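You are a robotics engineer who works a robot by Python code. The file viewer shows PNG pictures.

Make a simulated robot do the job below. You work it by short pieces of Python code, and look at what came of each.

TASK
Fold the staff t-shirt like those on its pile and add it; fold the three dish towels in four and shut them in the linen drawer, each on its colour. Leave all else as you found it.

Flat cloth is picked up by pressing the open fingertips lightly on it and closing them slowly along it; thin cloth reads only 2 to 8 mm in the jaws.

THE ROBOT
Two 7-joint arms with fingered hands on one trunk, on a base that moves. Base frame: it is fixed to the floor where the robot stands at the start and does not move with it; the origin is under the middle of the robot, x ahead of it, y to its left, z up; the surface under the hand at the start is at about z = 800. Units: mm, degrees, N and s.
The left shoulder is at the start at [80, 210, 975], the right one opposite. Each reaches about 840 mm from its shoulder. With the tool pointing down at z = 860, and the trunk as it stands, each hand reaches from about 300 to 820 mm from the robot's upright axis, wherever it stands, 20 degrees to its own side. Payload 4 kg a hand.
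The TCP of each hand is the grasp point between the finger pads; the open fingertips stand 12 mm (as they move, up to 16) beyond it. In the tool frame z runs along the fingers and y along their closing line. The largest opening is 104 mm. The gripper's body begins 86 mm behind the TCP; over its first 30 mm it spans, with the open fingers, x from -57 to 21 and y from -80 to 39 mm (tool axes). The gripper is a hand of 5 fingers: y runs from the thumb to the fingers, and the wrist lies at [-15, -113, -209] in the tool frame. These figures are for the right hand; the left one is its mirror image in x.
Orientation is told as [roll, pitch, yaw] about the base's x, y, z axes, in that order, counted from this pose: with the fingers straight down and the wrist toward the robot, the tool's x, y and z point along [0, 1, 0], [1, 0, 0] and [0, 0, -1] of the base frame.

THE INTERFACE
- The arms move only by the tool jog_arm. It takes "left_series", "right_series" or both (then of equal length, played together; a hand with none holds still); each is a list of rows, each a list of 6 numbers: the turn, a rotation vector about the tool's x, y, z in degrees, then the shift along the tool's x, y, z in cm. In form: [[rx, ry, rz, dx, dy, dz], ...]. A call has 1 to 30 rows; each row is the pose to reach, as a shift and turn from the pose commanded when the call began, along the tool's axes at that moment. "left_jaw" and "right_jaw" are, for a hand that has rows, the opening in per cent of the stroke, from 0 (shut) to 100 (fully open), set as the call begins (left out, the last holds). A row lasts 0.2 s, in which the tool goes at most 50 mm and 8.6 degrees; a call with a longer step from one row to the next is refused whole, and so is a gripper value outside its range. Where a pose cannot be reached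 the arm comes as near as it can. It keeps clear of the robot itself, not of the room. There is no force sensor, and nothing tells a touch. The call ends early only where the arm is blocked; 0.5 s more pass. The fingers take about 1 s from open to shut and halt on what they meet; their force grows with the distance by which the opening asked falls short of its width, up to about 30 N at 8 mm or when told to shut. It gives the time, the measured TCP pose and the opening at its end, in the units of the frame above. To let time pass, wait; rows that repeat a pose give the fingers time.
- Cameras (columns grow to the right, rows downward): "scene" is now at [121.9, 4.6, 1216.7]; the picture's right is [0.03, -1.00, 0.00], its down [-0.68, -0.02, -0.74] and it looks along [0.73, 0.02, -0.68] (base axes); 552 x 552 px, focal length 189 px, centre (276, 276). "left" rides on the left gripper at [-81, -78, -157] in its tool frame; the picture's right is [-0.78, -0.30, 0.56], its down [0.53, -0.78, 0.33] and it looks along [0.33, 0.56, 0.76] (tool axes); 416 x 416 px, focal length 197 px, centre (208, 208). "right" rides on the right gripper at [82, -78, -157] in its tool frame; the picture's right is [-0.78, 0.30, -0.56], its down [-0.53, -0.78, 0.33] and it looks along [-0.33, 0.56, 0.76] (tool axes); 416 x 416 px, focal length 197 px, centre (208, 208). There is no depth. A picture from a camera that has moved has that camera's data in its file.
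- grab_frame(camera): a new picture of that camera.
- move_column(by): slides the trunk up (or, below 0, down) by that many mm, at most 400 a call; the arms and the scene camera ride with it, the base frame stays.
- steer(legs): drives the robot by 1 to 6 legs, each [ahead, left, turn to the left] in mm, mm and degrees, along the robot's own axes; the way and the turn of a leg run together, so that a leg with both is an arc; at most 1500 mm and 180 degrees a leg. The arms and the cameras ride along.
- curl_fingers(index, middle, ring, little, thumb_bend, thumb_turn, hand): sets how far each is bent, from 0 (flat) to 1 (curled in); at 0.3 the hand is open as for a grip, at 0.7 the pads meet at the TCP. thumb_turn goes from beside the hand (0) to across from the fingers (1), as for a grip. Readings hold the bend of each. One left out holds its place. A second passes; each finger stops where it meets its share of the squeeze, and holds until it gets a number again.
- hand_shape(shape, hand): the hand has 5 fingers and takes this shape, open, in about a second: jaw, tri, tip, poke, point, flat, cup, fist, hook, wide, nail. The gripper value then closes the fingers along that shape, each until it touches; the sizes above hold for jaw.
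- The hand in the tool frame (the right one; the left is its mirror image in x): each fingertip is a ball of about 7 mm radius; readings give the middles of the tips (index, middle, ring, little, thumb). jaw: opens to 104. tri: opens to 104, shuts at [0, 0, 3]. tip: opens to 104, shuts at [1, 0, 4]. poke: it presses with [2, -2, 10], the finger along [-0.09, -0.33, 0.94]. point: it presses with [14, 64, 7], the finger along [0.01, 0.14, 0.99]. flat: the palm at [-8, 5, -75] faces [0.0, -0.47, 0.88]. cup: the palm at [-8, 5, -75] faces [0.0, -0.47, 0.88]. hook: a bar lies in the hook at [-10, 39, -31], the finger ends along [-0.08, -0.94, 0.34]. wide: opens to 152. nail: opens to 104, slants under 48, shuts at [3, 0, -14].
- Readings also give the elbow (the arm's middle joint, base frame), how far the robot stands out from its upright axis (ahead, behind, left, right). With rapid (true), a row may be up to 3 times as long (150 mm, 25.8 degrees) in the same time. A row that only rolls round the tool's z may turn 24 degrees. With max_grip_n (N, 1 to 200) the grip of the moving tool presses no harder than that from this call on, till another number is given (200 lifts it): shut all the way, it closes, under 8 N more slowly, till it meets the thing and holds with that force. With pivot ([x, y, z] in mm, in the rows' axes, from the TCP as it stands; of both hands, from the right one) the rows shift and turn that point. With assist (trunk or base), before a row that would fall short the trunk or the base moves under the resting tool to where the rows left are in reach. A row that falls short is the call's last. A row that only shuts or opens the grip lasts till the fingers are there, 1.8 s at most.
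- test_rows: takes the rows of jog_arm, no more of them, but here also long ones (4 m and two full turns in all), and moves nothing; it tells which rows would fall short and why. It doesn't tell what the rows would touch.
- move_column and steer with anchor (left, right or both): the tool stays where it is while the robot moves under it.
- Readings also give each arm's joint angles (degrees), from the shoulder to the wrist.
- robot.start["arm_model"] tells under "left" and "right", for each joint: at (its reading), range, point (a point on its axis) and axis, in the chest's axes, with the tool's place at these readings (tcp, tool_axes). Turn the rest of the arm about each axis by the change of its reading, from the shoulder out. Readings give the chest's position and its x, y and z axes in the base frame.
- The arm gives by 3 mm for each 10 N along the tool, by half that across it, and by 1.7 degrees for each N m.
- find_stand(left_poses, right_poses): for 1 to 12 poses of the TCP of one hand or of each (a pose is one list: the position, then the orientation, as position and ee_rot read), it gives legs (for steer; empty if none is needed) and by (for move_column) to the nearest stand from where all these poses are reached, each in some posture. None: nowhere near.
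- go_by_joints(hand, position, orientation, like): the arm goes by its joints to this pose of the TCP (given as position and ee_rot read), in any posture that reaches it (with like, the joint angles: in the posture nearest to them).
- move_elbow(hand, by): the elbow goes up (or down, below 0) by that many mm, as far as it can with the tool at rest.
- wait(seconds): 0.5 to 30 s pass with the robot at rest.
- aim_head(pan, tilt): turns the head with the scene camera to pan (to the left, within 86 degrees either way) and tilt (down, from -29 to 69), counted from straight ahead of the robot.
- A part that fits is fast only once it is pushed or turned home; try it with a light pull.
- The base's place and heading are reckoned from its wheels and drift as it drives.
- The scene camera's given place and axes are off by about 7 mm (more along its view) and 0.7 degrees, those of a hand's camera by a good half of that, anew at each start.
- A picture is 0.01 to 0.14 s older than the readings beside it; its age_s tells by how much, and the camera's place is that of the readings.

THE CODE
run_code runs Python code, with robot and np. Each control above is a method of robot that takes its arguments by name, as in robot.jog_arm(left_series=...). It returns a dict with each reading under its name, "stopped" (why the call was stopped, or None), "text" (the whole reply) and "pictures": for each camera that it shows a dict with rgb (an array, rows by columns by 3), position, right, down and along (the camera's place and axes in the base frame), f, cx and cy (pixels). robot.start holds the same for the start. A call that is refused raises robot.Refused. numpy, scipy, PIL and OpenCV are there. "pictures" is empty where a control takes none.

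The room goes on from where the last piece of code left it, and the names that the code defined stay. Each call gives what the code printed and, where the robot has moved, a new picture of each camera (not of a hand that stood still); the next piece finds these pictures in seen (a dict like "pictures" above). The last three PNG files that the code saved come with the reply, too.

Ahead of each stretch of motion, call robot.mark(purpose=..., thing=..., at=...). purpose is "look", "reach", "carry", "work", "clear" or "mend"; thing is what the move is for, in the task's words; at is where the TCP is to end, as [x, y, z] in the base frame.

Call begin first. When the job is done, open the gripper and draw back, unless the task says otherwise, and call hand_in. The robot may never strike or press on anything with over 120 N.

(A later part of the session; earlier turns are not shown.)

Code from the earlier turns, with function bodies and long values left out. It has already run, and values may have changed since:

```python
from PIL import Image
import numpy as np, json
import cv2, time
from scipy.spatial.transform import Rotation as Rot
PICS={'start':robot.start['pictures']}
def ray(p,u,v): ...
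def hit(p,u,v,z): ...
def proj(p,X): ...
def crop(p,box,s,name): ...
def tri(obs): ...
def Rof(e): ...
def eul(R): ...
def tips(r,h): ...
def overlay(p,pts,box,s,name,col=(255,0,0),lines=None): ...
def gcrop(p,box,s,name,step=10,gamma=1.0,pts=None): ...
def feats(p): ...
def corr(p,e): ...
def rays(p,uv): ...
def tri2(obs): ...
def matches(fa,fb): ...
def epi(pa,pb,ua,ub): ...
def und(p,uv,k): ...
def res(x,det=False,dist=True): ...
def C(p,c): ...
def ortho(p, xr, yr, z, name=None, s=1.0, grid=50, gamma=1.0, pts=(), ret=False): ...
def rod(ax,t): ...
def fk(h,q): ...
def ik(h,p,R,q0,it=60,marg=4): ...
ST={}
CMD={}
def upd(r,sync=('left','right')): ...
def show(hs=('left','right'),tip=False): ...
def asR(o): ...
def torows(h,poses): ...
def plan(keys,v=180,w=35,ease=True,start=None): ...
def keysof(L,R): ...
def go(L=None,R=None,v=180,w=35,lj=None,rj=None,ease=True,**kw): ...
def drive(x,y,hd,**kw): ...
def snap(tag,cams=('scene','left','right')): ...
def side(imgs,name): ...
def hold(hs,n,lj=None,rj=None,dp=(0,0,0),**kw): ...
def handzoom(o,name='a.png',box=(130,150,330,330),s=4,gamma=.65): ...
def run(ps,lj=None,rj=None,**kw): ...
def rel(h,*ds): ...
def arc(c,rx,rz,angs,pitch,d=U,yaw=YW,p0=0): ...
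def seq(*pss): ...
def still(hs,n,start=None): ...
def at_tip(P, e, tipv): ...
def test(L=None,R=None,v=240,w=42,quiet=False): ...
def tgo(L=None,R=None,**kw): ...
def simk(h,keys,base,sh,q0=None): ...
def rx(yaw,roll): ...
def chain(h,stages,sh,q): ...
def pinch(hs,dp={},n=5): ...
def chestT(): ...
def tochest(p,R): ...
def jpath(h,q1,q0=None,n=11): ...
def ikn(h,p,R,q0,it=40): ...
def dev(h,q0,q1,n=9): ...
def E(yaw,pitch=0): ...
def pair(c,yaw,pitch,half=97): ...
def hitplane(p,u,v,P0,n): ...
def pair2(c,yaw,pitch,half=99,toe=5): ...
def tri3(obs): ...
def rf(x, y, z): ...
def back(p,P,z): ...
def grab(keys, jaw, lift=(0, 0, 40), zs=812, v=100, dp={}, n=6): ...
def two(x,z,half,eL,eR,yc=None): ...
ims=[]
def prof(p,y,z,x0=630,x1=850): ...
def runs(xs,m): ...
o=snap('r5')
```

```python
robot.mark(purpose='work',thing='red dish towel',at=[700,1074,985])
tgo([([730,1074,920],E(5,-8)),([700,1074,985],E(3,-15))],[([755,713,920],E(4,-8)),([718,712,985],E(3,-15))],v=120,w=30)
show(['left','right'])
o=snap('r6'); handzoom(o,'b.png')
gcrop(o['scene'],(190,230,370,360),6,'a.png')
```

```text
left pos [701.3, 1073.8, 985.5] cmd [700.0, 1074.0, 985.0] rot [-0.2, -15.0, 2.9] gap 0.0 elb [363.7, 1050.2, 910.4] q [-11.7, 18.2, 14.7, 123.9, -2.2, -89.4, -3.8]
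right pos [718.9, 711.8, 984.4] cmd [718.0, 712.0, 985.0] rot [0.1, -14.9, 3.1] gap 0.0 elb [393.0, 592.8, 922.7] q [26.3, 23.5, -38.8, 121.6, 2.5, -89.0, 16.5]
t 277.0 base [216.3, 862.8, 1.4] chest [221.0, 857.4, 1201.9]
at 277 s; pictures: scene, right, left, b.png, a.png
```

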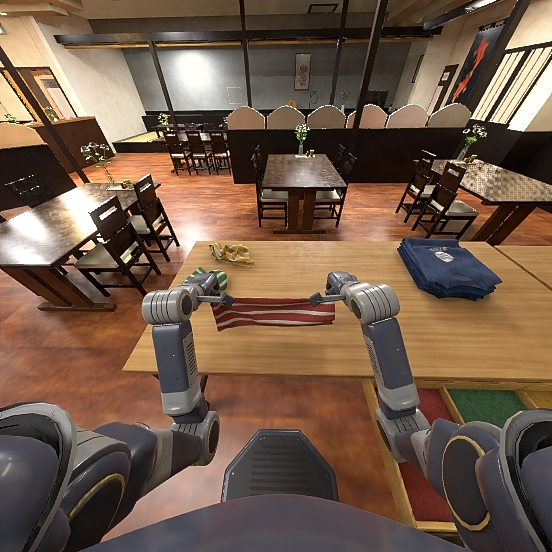

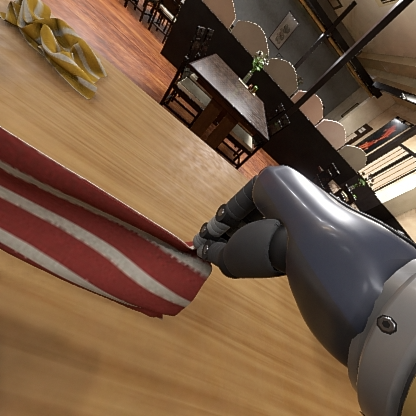

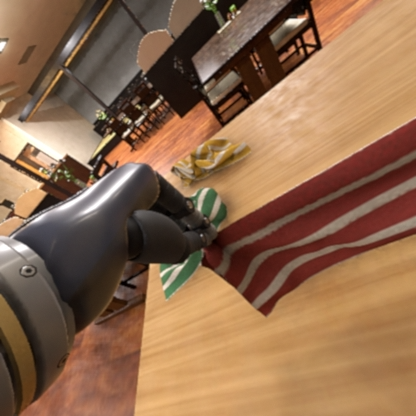

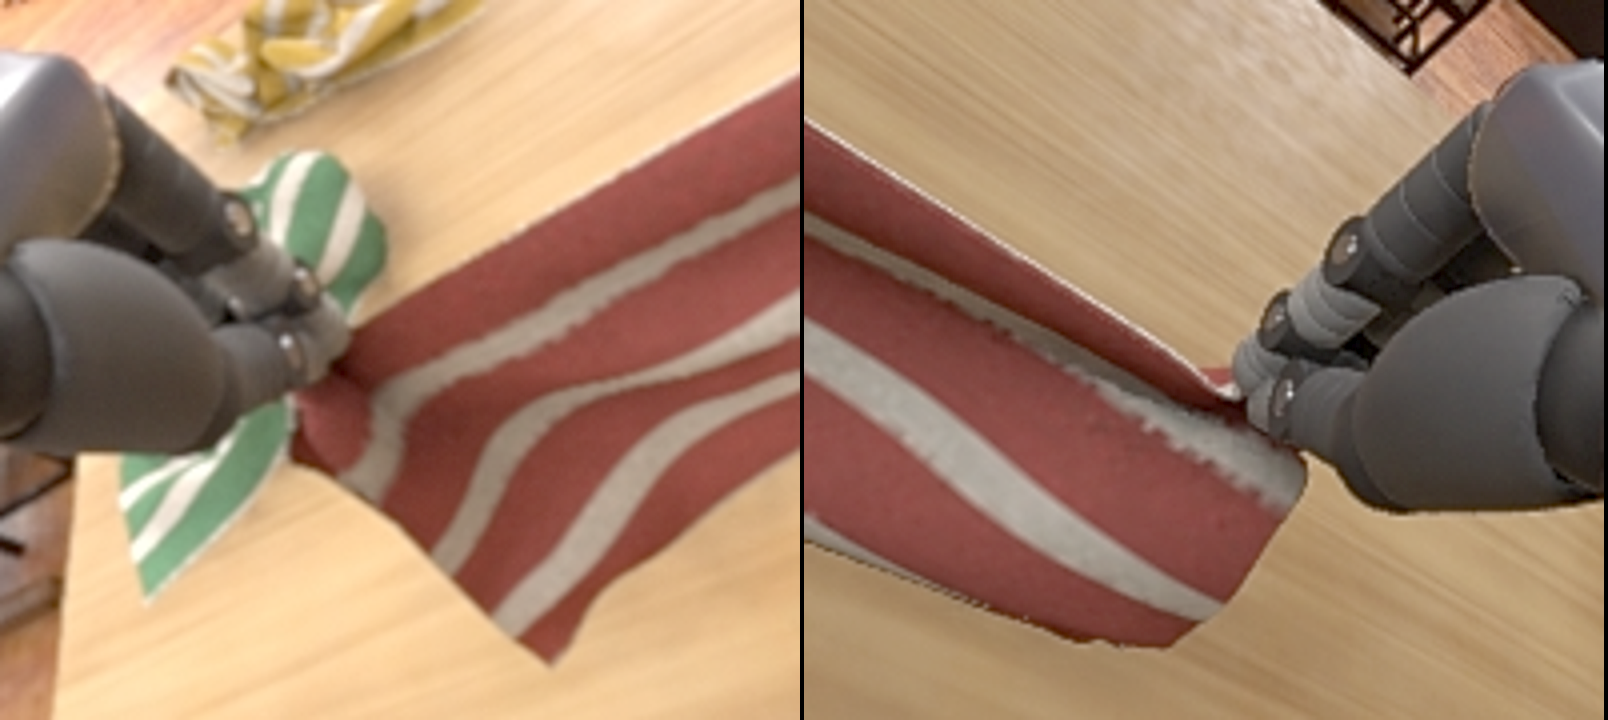

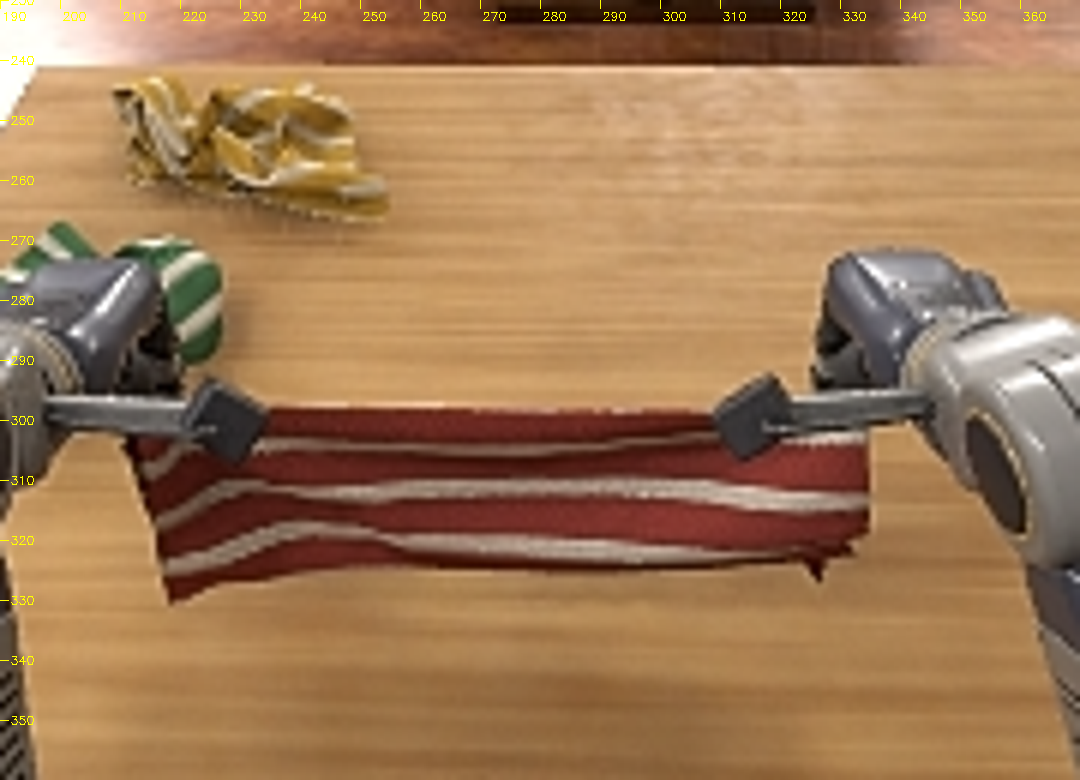

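```python
YC=893
def tw(x,z,p,half=181.5): return two(x,z,half,E(2,p),E(2,p),yc=893)
ks=[tw(800,985,-22),tw(868,968,-25),tw(858,942,-27),tw(770,878,-30),tw(705,832,-30),tw(685,823,-30)]
KL=[k[0] for k in ks];KR=[k[1] for k in ks]
print(np.linalg.norm(CMD['left'][0]-CMD['right'][0]))
print(test(KL,KR))
import inspect
for j in robot.start['arm_model']['right']['joints'] if 'joints' in robot.start['arm_model']['right'] else [robot.start['arm_model']['right']]: print(j)
```

```text
362.44723753947966
10 rows: every row is in reach
True
{'at': [-30.12, 55.64, 22.19, 88.35, -25.2, -101.42, -3.04], 'range': [[-107.0, 107.0], [-66.0, 124.0], [-147.0, 147.0], [2.0, 147.0], [-164.0, 164.0], [-115.0, 115.0], [-172.0, 172.0]], 'point': [[77.6, -211.3, 70.0], [77.8, -211.2, 0.0], [142.2, -173.9, -50.6], [279.6, -85.4, -184.0], [329.0, -98.9, -100.4], [463.7, -109.8, 52.5], [506.0, -109.7, -3.3]], 'axis': [[0.0023, 0.0012, -1.0], [0.5019, -0.865, 0.0001], [0.7153, 0.415, -0.5623], [0.2811, -0.9075, -0.3122], [0.6601, -0.0534, 0.7493], [-0.0424, -0.9985, -0.0338], [0.6044, 0.0013, -0.7966]], 'slides': [False, False, False, False, False, False, False], 'tcp': [577.9, -94.4, -156.3], 'tool_axes': [[0.0002, 1.0, 0.0018], [1.0, -0.0002, 0.0033], [0.0033, 0.0018, -1.0]]}
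at 279 s; pictures: scene
```

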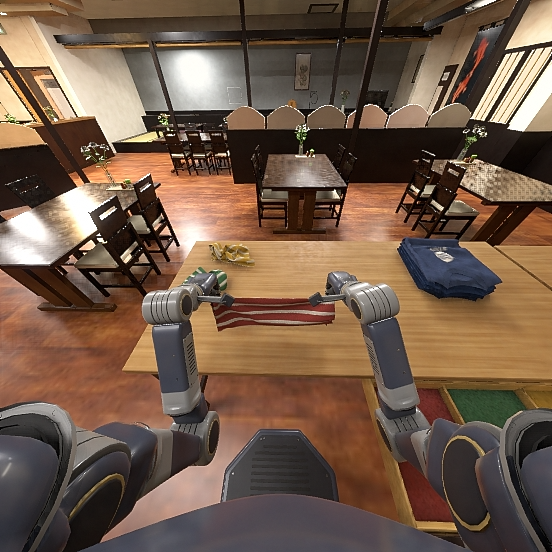

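```python
print([k for k in ST if 'joint' in k])
qR=ST['right_joints'] if 'right_joints' in ST else None
qR=np.array(qR) if qR is not None else np.array([26.3, 23.5, -38.8, 121.6, 2.5, -89.0, 16.5])
b=(216.3,862.8,1.4)
keys=[([700,740,880],E(30,0)),([750,850,860],E(75,0)),([755,893,811],E(92,0)),([755,893,930],E(92,0)),([740,870,1050],E(85,-15)),([650,650,1050],E(30,-15)),([520,450,1000],E(0,-10)),([520,440,890],E(0,-15)),([420,440,790],E(0,-20)),([305,440,705],E(0,-25))]
chain('right',[(b,keys)],1202,qR)
print()
keys=[([520,450,1000],E(-10,0)),([320,440,980],E(-20,0)),([320,440,890],E(-10,0)),([420,440,790],E(0,0)),([520,440,705],E(0,10))]
chain('right',[(b,keys)],1202,[10,20,-38,110,2,-89,16])
```

```text
['left_joint angles', 'right_joint angles', "left joints allow a turn about the tool's z of", "right joints allow a turn about the tool's z of"]
  r 0 [33, 22, -42, 106, 24, -85, -11] elb [152, -275, -284] wr [388, -202, -113]
  r 0 [18, 46, -48, 72, 59, -77, -45] elb [269, -288, -219] wr [516, -139, -133]
  r 0 [7, 51, -50, 51, 70, -73, -66] elb [300, -255, -197] wr [556, -96, -182]
  r 0 [10, 61, -51, 61, 75, -83, -54] elb [329, -271, -154] wr [556, -96, -63]
  r 0 [21, 64, -45, 77, 86, -84, -42] elb [318, -318, -146] wr [520, -170, 21]
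  r 0 [69, 45, -50, 126, 63, -90, -2] elb [138, -406, -221] wr [292, -315, 21]
  r 0 [95, 24, -24, 127, 59, -111, -27] elb [61, -317, -281] wr [145, -432, -16]
  r 0 [83, 0, -5, 118, 50, -97, -59] elb [74, -193, -300] wr [129, -441, -139]
  r 0 [76, -9, 26, 102, 61, -100, -92] elb [71, -145, -293] wr [15, -438, -254]
  r 17 [103, 0, 27, 76, 49, -111, -123] elb [91, -198, -300] wr [-99, -426, -352]

  r 0 [101, 36, -43, 128, 54, -111, -6] elb [34, -368, -253] wr [179, -412, 7]
  r 0 [-6, -42, 114, 131, 84, -104, -32] elb [-117, -214, -229] wr [-18, -398, -13]
  r 0 [10, -39, 86, 123, 75, -93, -56] elb [-106, -160, -233] wr [-21, -418, -103]
  r 0 [3, -28, 65, 111, 58, -79, -61] elb [-70, -185, -261] wr [79, -440, -203]
  r 0 [-14, -5, 68, 93, 26, -75, -56] elb [42, -201, -298] wr [217, -443, -271]
at 279 s; pictures: none, as the robot has not moved
```

```python
robot.mark(purpose='work',thing='red dish towel',at=[685,1074,823])
go(KL,KR,v=[160,120,80,110,110,60],w=30)
show(['left','right'])
o=snap('r7'); handzoom(o,'b.png')
ortho(o['scene'],(550,1050),(600,1250),803,'a.png',s=1.4)
```

```text
left pos [680.7, 1075.6, 822.8] cmd [679.0, 1073.9, 823.0] rot [-0.2, -30.1, 2.1] gap 0.0 elb [176.4, 1089.4, 925.6] q [-12.5, -19.6, 10.8, 109.3, -3.0, -22.9, 7.4]
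right pos [693.3, 712.0, 823.3] cmd [691.0, 711.1, 823.0] rot [0.1, -29.8, 2.1] gap 0.0 elb [190.1, 692.5, 928.2] q [27.2, -20.2, -27.0, 108.6, -3.0, -23.8, -6.5]
t 283.1 base [216.3, 862.8, 1.4] chest [218.1, 858.3, 1201.9]
at 283 s; pictures: scene, right, left, b.png, a.png
```

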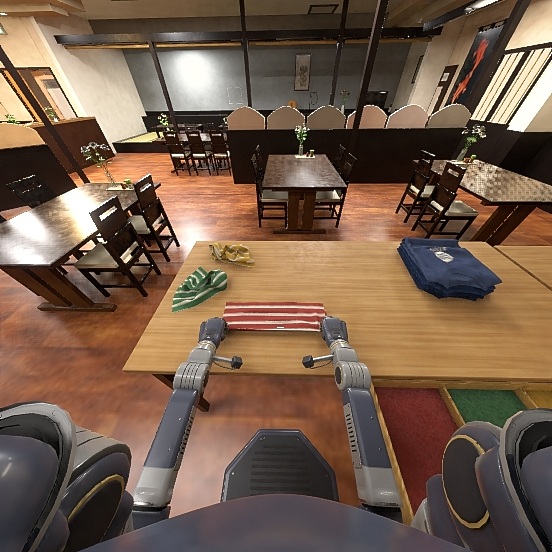

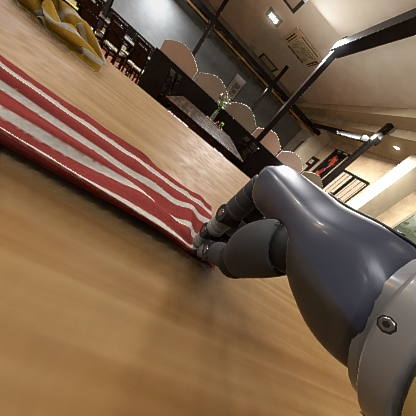

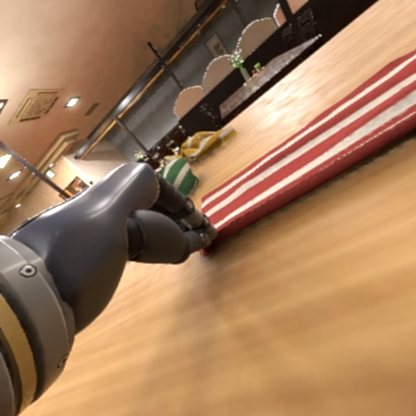

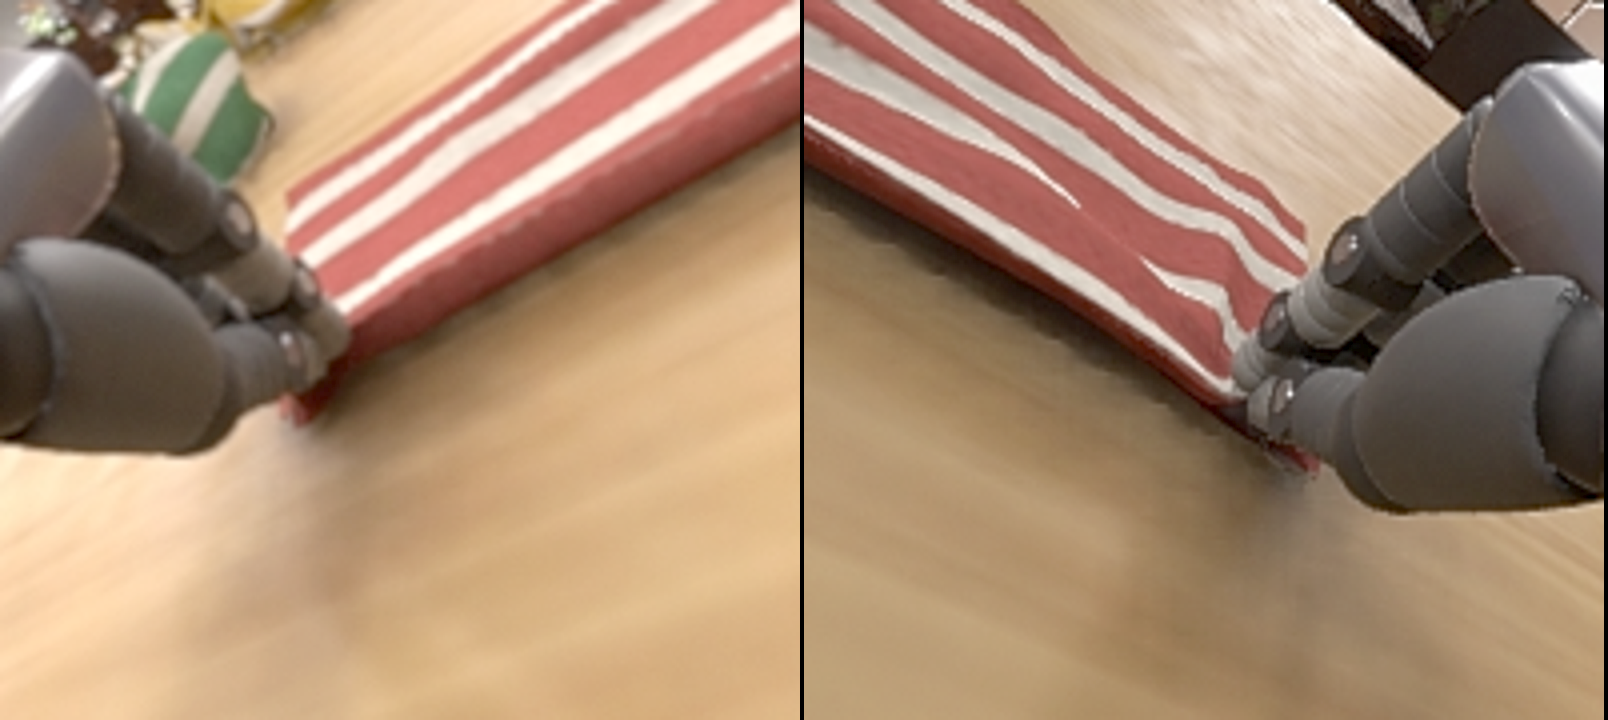

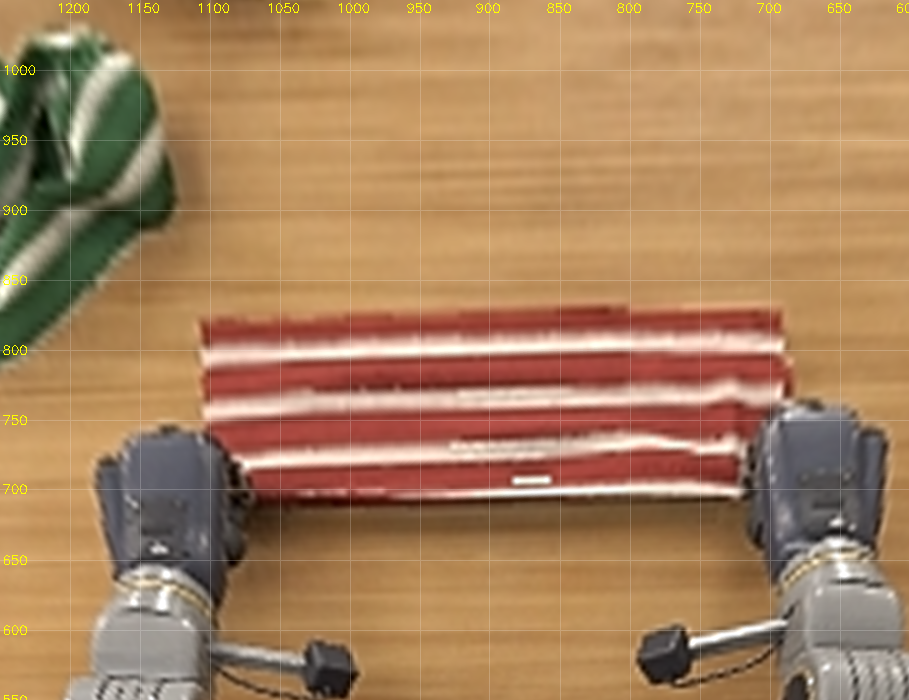

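```python
robot.mark(purpose='clear',thing='red dish towel',at=[660,1090,900])
pl,pr=CMD['left'][0].copy(),CMD['right'][0].copy()
go([(pl+[-3,0,9],E(2,-18))],[(pr+[-3,0,9],E(2,-18))],v=20,w=20,lj=50,rj=50)
robot.mark(purpose='reach',thing='red dish towel',at=[745,860,900])
tgo([(pl+[-10,5,45],E(2,-15)),(pl+[-25,40,90],E(2,-12)),(pl+[-40,80,130],E(2,-12))],[(pr+[-5,0,45],E(10,-12)),([715,775,900],E(50,-4)),([745,850,900],E(85,0))],v=160,w=55)
show(['left','right'])
o=snap('r8'); handzoom(o,'b.png')
side([ortho(o[c],(620,900),(650,1150),805,s=1.6) for c in ('scene','right')],'a.png')
```

```text
left pos [641.3, 1154.9, 952.3] cmd [639.0, 1153.9, 953.0] rot [-0.2, -12.3, 2.1] gap 50.9 elb [320.0, 1058.8, 902.7] q [-1.4, 8.3, 28.1, 129.0, 16.8, -90.8, -20.0]
right pos [744.6, 853.0, 899.7] cmd [745.0, 850.0, 900.0] rot [0.0, -0.2, 85.1] gap 51.5 elb [512.5, 599.2, 988.8] q [12.2, 48.0, -38.7, 72.0, 60.0, -87.7, -51.6]
t 287.1 base [216.3, 862.8, 1.4] chest [222.6, 857.7, 1201.2]
at 287 s; pictures: scene, right, left, b.png, a.png
```

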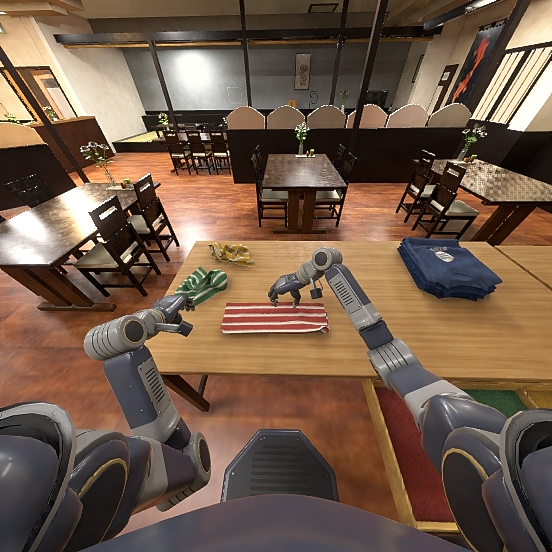

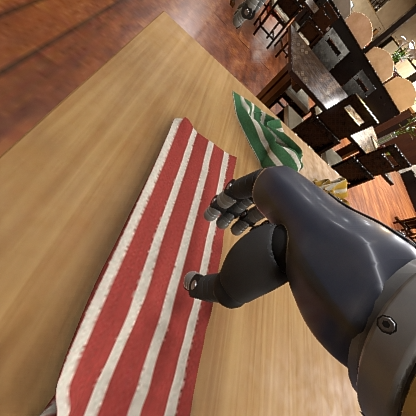

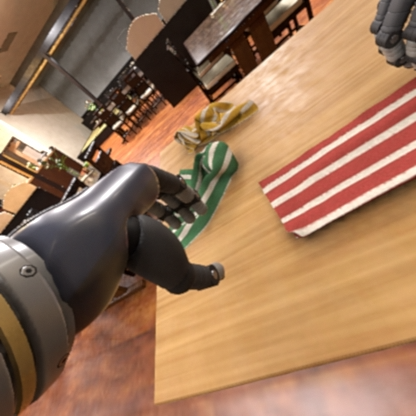

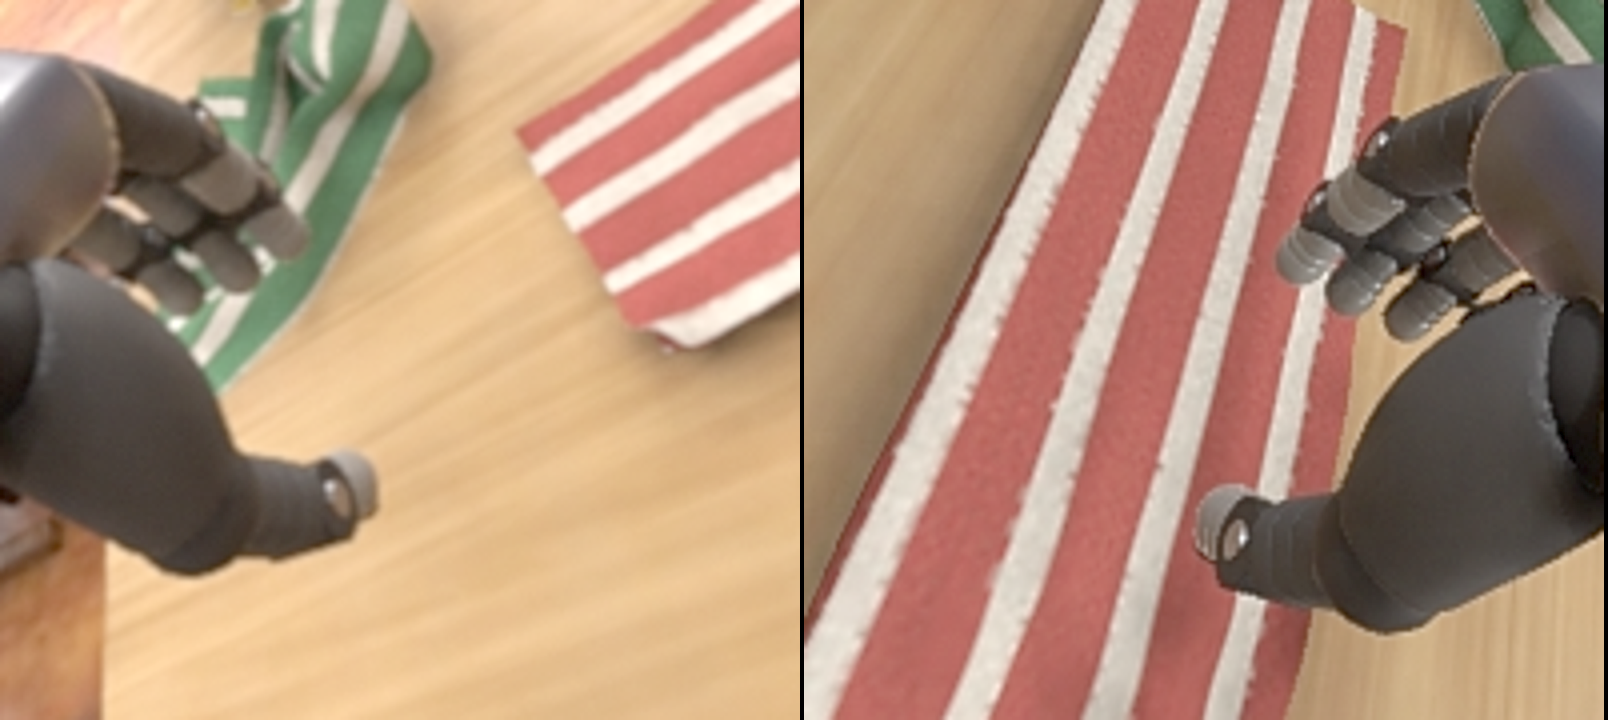

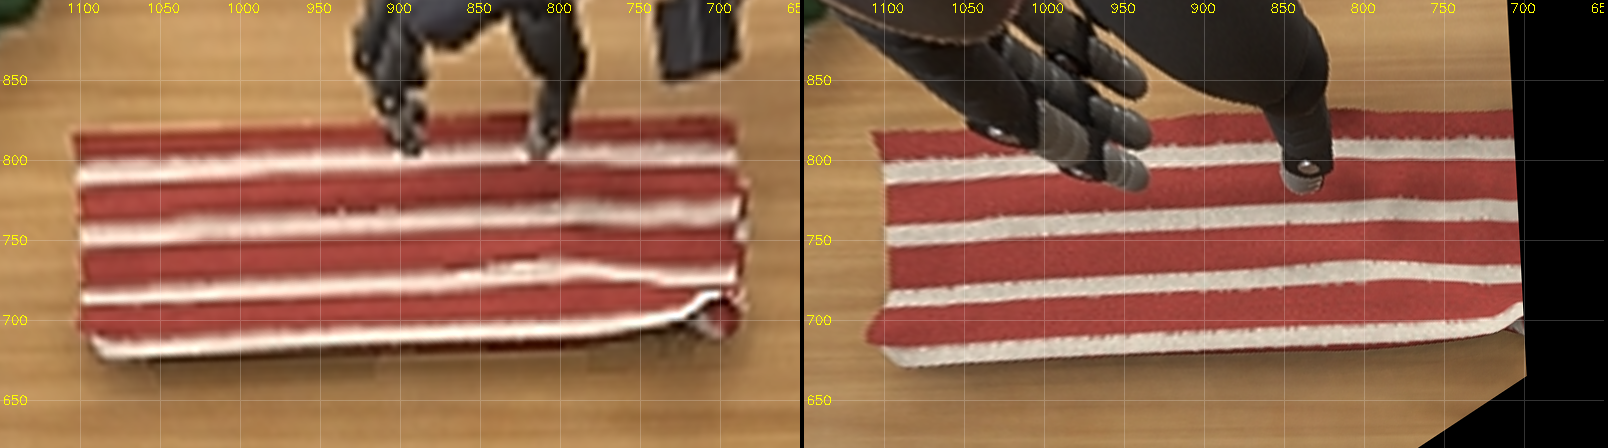

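```python
robot.mark(purpose='reach',thing='red dish towel',at=[750,895,811])
grab({'right':((750,893.5),E(92,0))},50,lift=(0,0,75),zs=810.5,v=110,n=6)
show(['right'])
o=snap('r9'); 
gcrop(o['scene'],(200,260,360,360),6,'a.png')
Image.fromarray(o['right']['rgb']).resize((832,832),Image.BICUBIC).save('b.png')
Image.fromarray(o['left']['rgb']).resize((832,832),Image.BICUBIC).save('c.png')
```

```text
right down [750.7, 895.3, 813.2]
right shut [751.6, 894.9, 813.2] [6.5, 8.6, 4.9] [-10.6, 10.0, 4.7] [0.0, -19.1, 4.3]
right up [750.4, 893.7, 884.6] [6.9, 2.0, 4.1] [-10.5, 2.4, 4.8] [-1.5, -9.2, 3.6]
right pos [750.4, 893.7, 884.6] cmd [750.0, 893.5, 885.5] rot [-0.2, 0.0, 92.0] gap 0.0 elb [528.8, 619.0, 1005.0] q [5.3, 51.6, -39.6, 62.2, 62.5, -84.4, -58.1]
t 292.2 base [216.3, 862.8, 1.4] chest [221.3, 858.7, 1203.9]
at 292 s; pictures: scene, right, a.png, b.png, c.png
```

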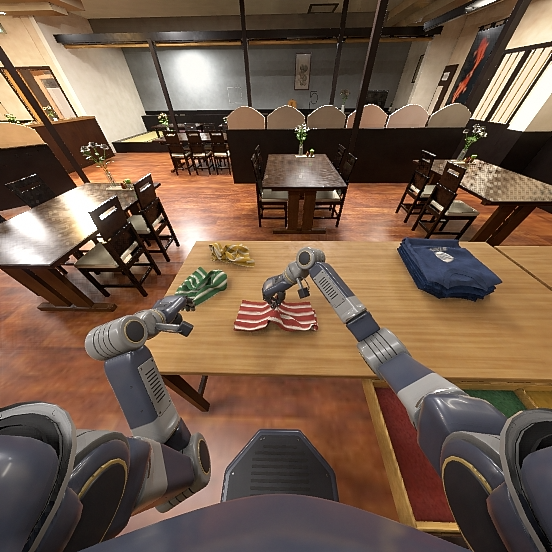

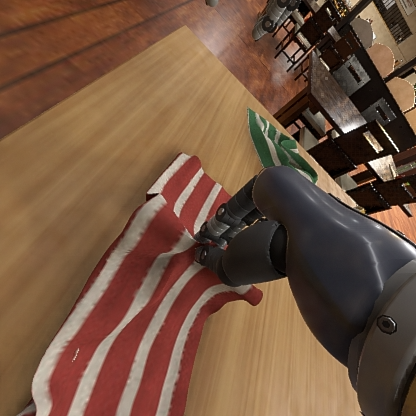

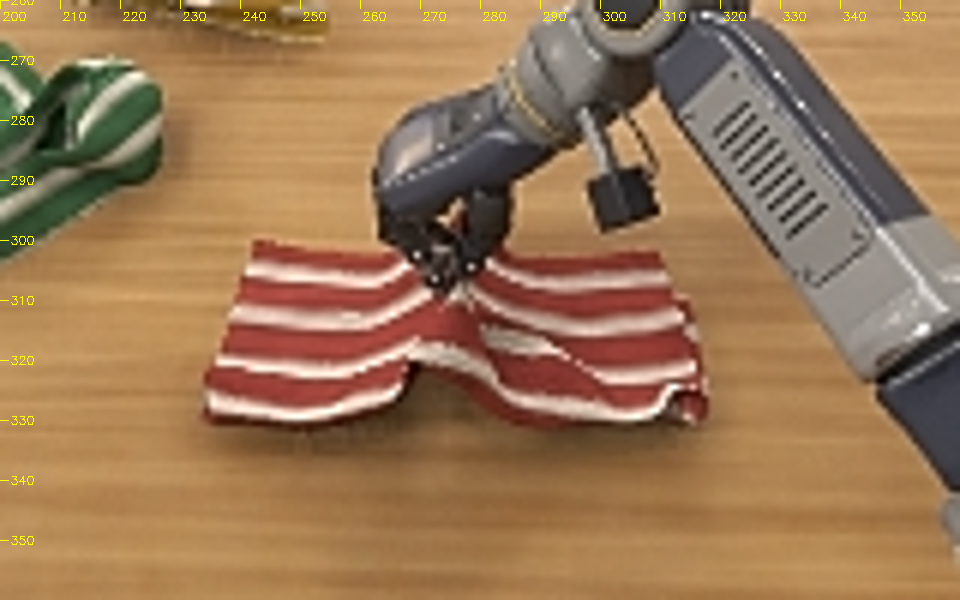

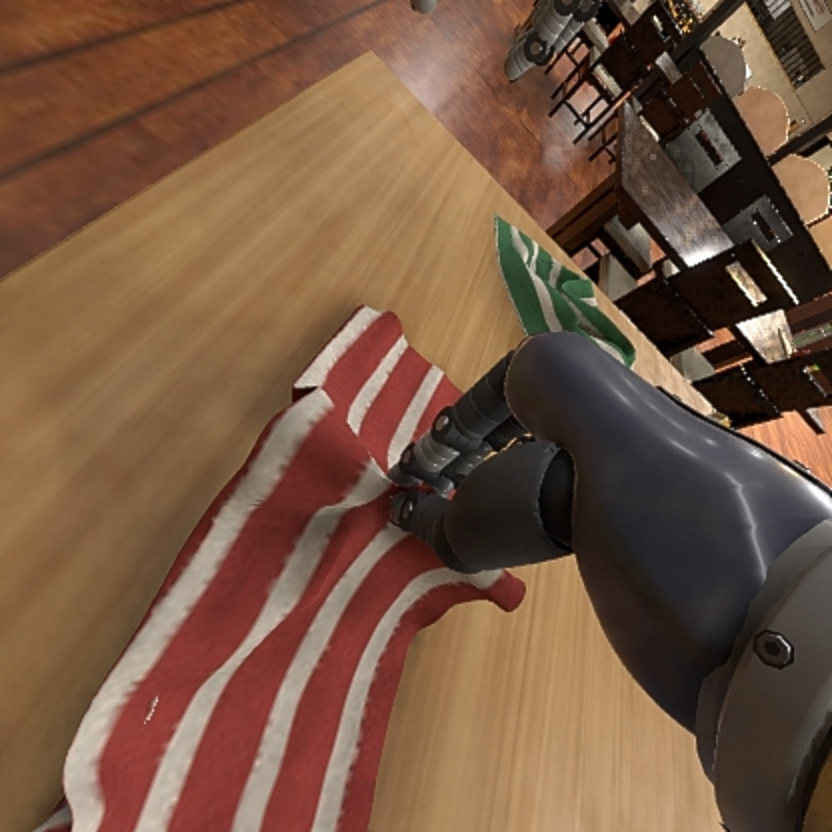

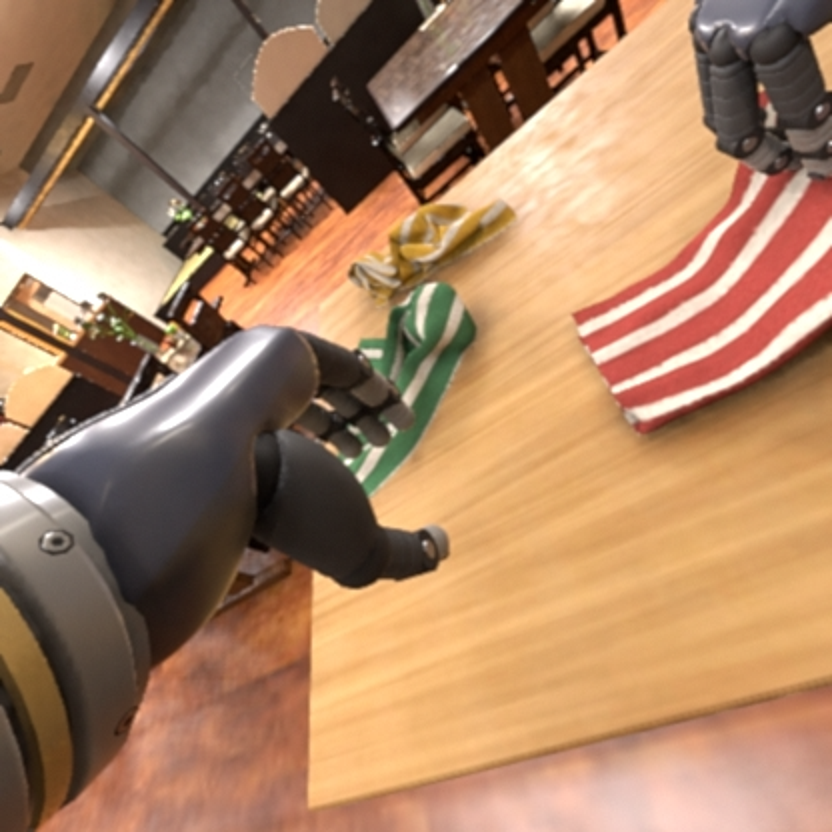

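```python
robot.mark(purpose='work',thing='red dish towel',at=[720,800,1060])
tgo(None,[([750,893,980],E(92,0)),([748,890,1040],E(88,-5)),([725,830,1060],E(55,-12))],v=[130,100,140],w=45)
show(['right'])
o=snap('r10'); 
gcrop(o['scene'],(220,240,380,360),6,'a.png')
Image.fromarray(o['right']['rgb']).resize((832,832),Image.BICUBIC).save('b.png')
Image.fromarray(o['left']['rgb']).resize((832,832),Image.BICUBIC).save('c.png')
```

```text
right pos [725.0, 831.1, 1060.3] cmd [725.0, 830.0, 1060.0] rot [0.2, -12.3, 54.9] gap 0.0 elb [509.2, 580.8, 998.2] q [17.3, 50.5, -30.8, 101.9, 52.4, -93.1, -11.0]
t 295.5 base [216.3, 862.8, 1.4] chest [221.1, 857.9, 1201.7]
at 296 s; pictures: scene, right, a.png, b.png, c.png
```

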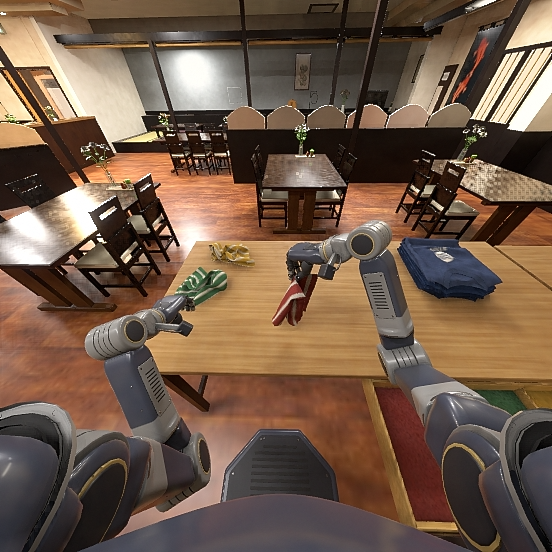

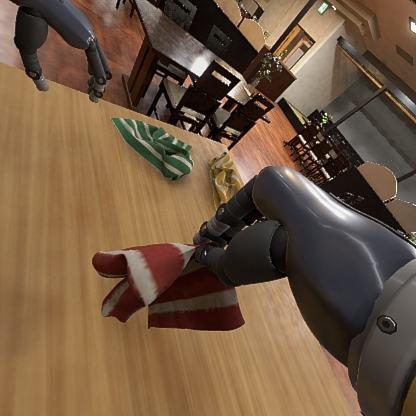

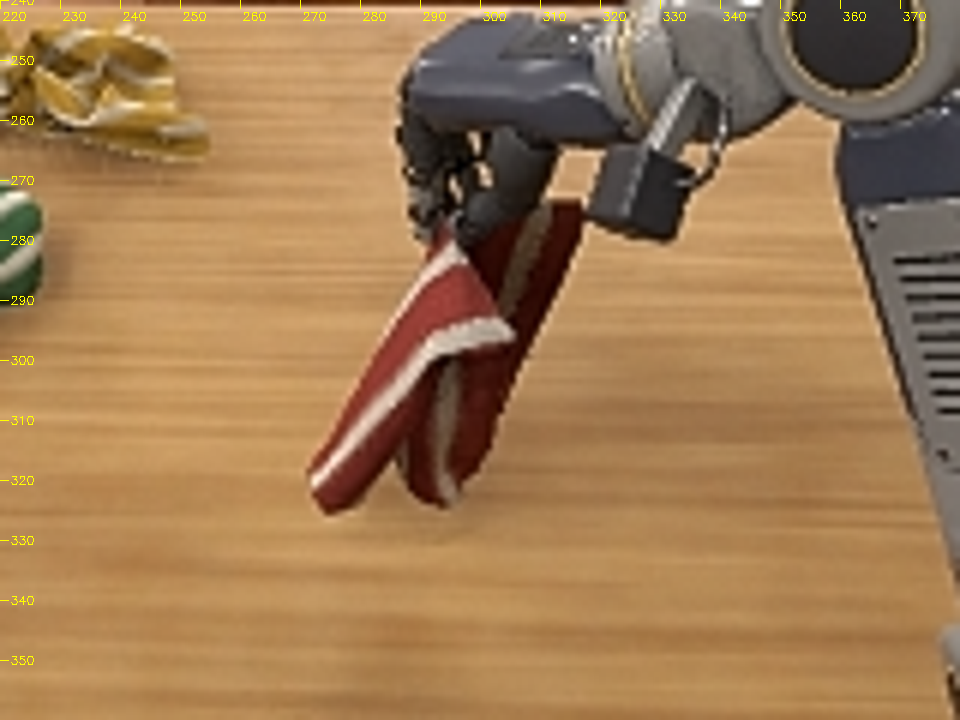

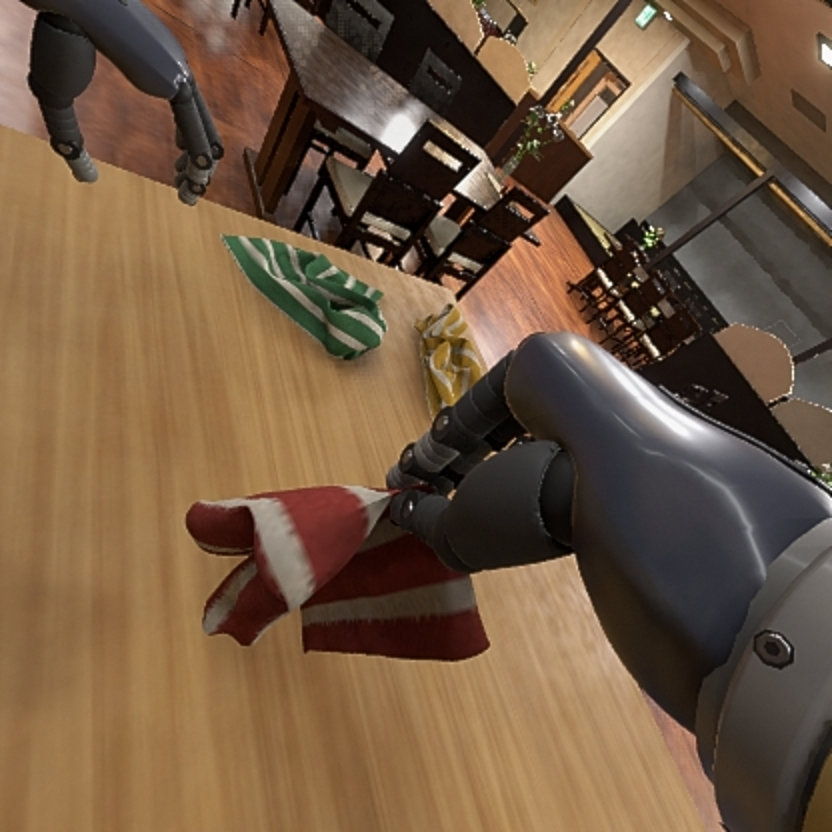

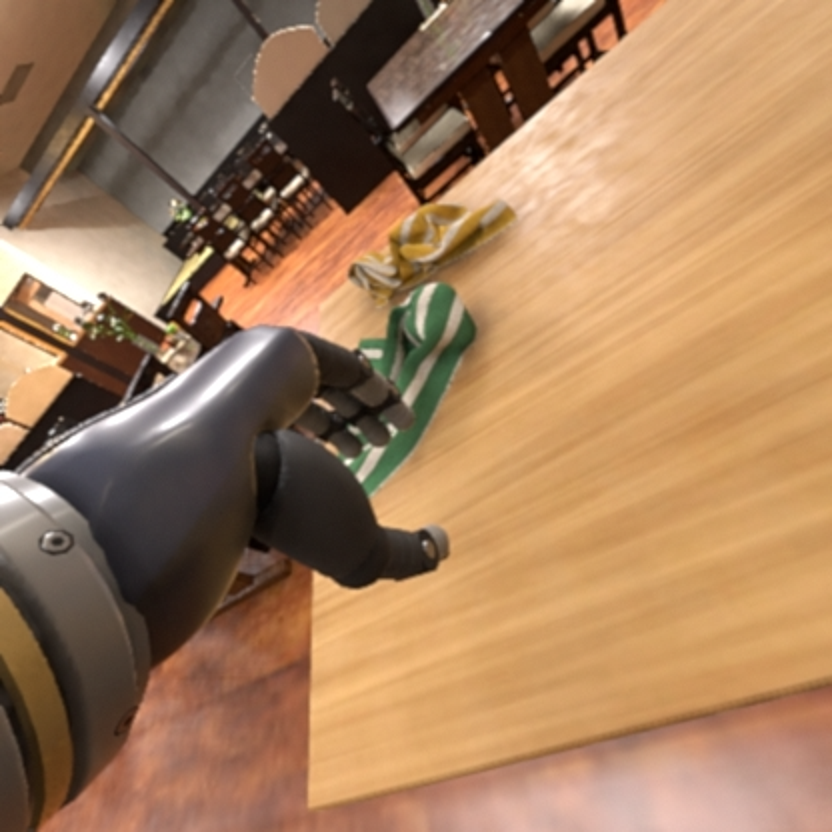

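```python
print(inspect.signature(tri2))
Ry=Rot.from_euler('z',55,degrees=True).as_matrix()
for n,a,b in [('fold shoulder',(305.5,295.5),(146,305)),('open shoulder',(317,273.5),(243.5,326)),('finger half bottom',(271.5,320),(95,260)),('thumb half bottom',(294,324),(104,315)),('thumb half open',(298,319),(152,326)),('stripe kink',(292,297.5),(128,252))]:
    r=tri2(o['scene'],a,o['right'],b)
    P=np.array(r[0] if isinstance(r,tuple) else r); print(n,r,(Ry.T@(P-ST['right_position'])).round())
gcrop(o['right'],(80,220,260,340),6,'b.png',gamma=0.7)
gcrop(o['scene'],(260,265,325,335),14,'a.png',gamma=0.7)
```

```text
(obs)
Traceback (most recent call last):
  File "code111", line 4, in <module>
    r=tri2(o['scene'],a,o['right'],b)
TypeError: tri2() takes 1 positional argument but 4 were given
at 296 s; pictures: none, as the robot has not moved
```

```python
def T2(p,a,q,b):
    A=[];B=[]
    for c,(u,v) in ((p,a),(q,b)):
        d=c['along']+(u-c['cx'])/c['f']*c['right']+(v-c['cy'])/c['f']*c['down']; d=d/np.linalg.norm(d); M=np.eye(3)-np.outer(d,d); A.append(M);B.append(M@c['position'])
    X=np.linalg.solve(sum(A),sum(B)); return X,float(np.linalg.norm(A[0]@X-B[0])*2)
for n,a,b in [('fold shoulder',(305.5,295.5),(146,305)),('open shoulder',(317,273.5),(243.5,326)),('finger half bottom',(271.5,320),(95,260)),('thumb half bottom',(294,324),(104,315)),('thumb half open',(298,319),(152,326)),('stripe kink',(292,297.5),(128,252))]:
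    P,e=T2(o['scene'],a,o['right'],b); print(n,P.round(),round(e,1),(Ry.T@(P-ST['right_position'])).round())
gcrop(o['right'],(80,220,260,340),6,'b.png',gamma=0.7)
gcrop(o['scene'],(260,265,325,335),14,'a.png',gamma=0.7)
```

```text
fold shoulder [ 667.  799. 1045.] 4.5 [-59.  29. -15.]
open shoulder [818. 743. 986.] 4.3 [ -19. -127.  -74.]
finger half bottom [679. 893. 887.] 21.7 [  24.   73. -173.]
thumb half bottom [688. 817. 859.] 12.1 [ -33.   22. -202.]
thumb half open [859. 775. 625.] 17.6 [  31. -142. -435.]
stripe kink [ 659.  839. 1046.] 1.7 [-31.  58. -15.]
at 296 s; pictures: b.png, a.png
```

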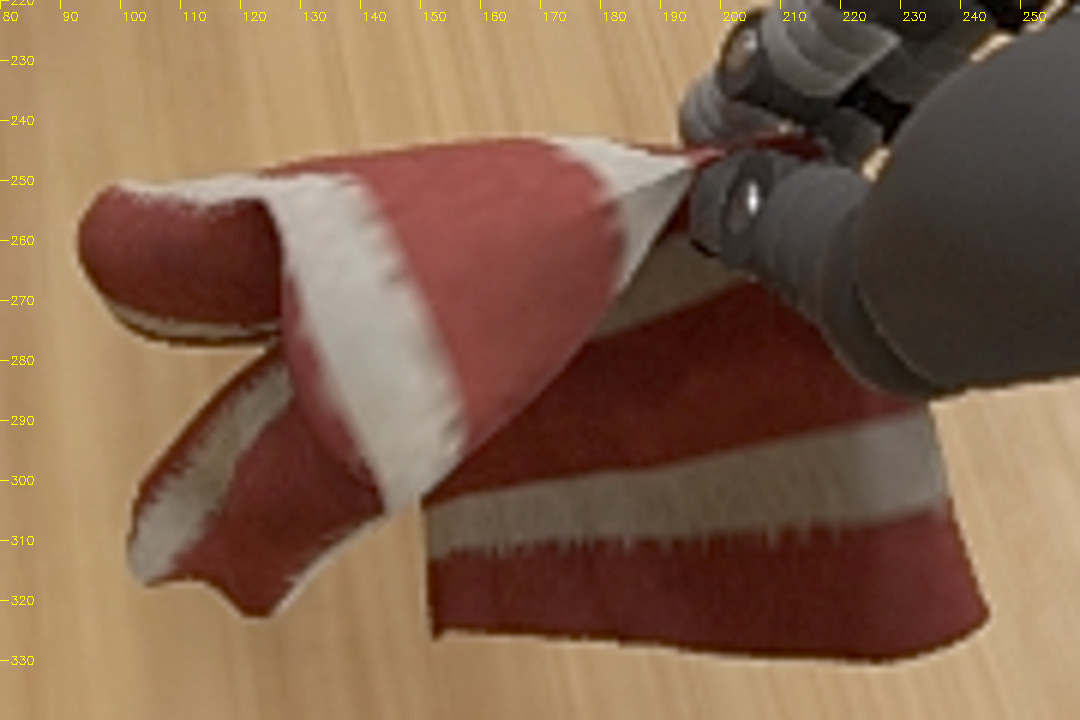

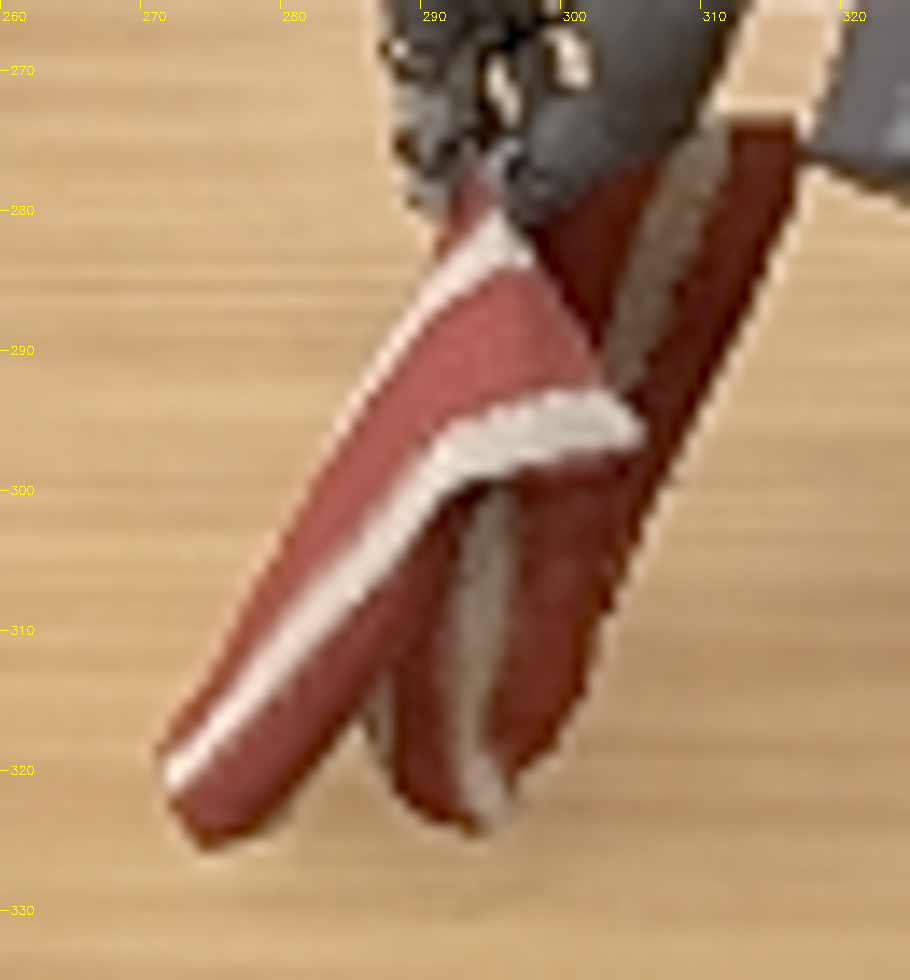

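```python
qR=np.array(ST['right_joint angles'])
for b in [(-110,600,1.9),(-70,600,1.9)]:
    keys=[([400,520,1020],E(35,-12)),([310,440,930],E(2,-15)),([300,437,880],E(2,-12)),([400,440,790],E(2,-3)),([495,443,700],E(2,5))]
    chain('right',[(b,keys)],1202,qR); print()
```

```text
r 0 [28, 41, -39, 111, 38, -89, 0] elb [237, -309, -236] wr [386, -194, -1]
  r 0 [46, -10, -49, 133, -7, -74, -3] elb [21, -174, -293] wr [251, -189, -99]
  r 0 [45, -20, -42, 129, -6, -65, -11] elb [-13, -138, -277] wr [250, -192, -141]
  r 0 [45, 11, -56, 97, 1, -64, 13] elb [100, -256, -297] wr [380, -192, -209]
  r 0 [25, 36, -55, 55, 17, -50, 24] elb [225, -296, -248] wr [505, -192, -284]

  r 0 [31, 37, -41, 119, 37, -93, 3] elb [218, -309, -247] wr [346, -193, -1]
  r 0 [46, -26, -45, 140, -9, -69, -14] elb [-31, -117, -264] wr [211, -188, -99]
  r 0 [42, -32, -35, 135, -4, -60, -18] elb [-58, -104, -246] wr [210, -191, -141]
  r 0 [49, -1, -53, 104, -3, -64, 3] elb [54, -207, -300] wr [340, -191, -209]
  r 0 [32, 29, -58, 66, 12, -54, 24] elb [184, -298, -268] wr [465, -191, -284]
at 296 s; pictures: none, as the robot has not moved
```

```python
print([ (k,ST[k]) for k in ST if 'stand' in k or 'out' in k])
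P=np.array([[-400,600,0],[-400,850,0],[-400,350,0],[-330,600,0]],float)
it=PICS.items() if isinstance(PICS,dict) else enumerate(PICS)
for k,oo in it:
    for c in ('scene','left','right'):
        if c in oo:
            p=oo[c]; d=(P-p['position'])@p['along']; uv=proj(p,P); n=p['rgb'].shape[0]
            ok=(d>0)&(uv.min(1)>0)&(uv.max(1)<n)
            if ok.sum()>=2: print(k,c,ok.astype(int),uv[0].round())
```

```text
[('stands out', [559.0, 270.0, 349.0, 348.0]), ("left joints allow a turn about the tool's z of", [220.0, -240.0]), ("right joints allow a turn about the tool's z of", [70.0, -160.0]), ('left hand out of reach, approached as far as the arm can', 'row 1')]
Traceback (most recent call last):
  File "code114", line 7, in <module>
    p=oo[c]; d=(P-p['position'])@p['along']; uv=proj(p,P); n=p['rgb'].shape[0]
                  ~^^^^^^^^^^^^
IndexError: only integers, slices (`:`), ellipsis (`...`), numpy.newaxis (`None`) and integer or boolean arrays are valid indices
at 296 s; pictures: none, as the robot has not moved
```

```python
def walk(x,tag=''):
    if isinstance(x,dict):
        if 'rgb' in x and 'position' in x: yield tag,x
        else:
            for k,v in x.items():
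                if isinstance(v,(dict,list,tuple)): yield from walk(v,tag+'/'+str(k))
    elif isinstance(x,(list,tuple)):
        for i,v in enumerate(x):
            if isinstance(v,(dict,list,tuple)): yield from walk(v,tag+'/'+str(i))
ALL=list(walk(PICS)); print(len(ALL))
good=[]
for k,p in ALL:
    pos=np.array(p['position']); d=(P-pos)@np.array(p['along']); uv=proj(p,P); n=p['rgb'].shape[0]
    ok=(d>0)&(uv.min(1)>0)&(uv.max(1)<n)
    if ok.sum()>=1: print(k,ok.astype(int),uv[0].round(),pos.round()); good.append((ok.sum(),k,p))
good.sort(key=lambda t:-t[0])
if good: side([ortho(g[2],(-900,500),(-200,1400),0,s=0.35,grid=200) for g in good[:3]],'a.png')
```

```text
202
/L [0 1 0 1] [ 74. 568.] [  98.   74. 1237.]
/s6/right [0 0 1 0] [-44. 349.] [ 700.  399. 1004.]
/s21/scene [0 1 0 1] [ 91. 564.] [ 435.  313. 1477.]
/s21/right [0 1 0 0] [-42.  33.] [ 903.  290. 1096.]
/s22/scene [0 1 0 1] [ 91. 564.] [ 435.  314. 1477.]
/s22/left [1 1 1 1] [147. 358.] [728. 512. 977.]
/s23/scene [0 1 0 1] [ 91. 563.] [ 435.  314. 1477.]
/s23/left [1 1 1 1] [155. 352.] [ 730.  496. 1041.]
/s24/scene [0 1 0 1] [ 91. 564.] [ 435.  315. 1476.]
/t19/left [0 1 0 0] [435. 315.] [753. 999. 997.]
/t19/right [1 0 1 1] [ 45. 345.] [809. 795. 990.]
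/r0/left [0 1 0 0] [435. 315.] [753. 999. 997.]
/r0/right [1 0 1 1] [ 45. 345.] [809. 795. 990.]
/r2/left [0 1 0 0] [468. 347.] [ 757.  993. 1057.]
/r2/right [1 0 1 1] [ 35. 374.] [ 784.  798. 1052.]
/r3/left [0 1 0 0] [445. 319.] [ 763.  996. 1034.]
/r3/right [1 1 1 1] [ 51. 350.] [ 786.  801. 1027.]
/r4/left [0 1 0 0] [442. 316.] [ 750.  997. 1048.]
/r4/right [1 1 1 1] [ 52. 346.] [ 778.  798. 1040.]
at 296 s; pictures: a.png
```

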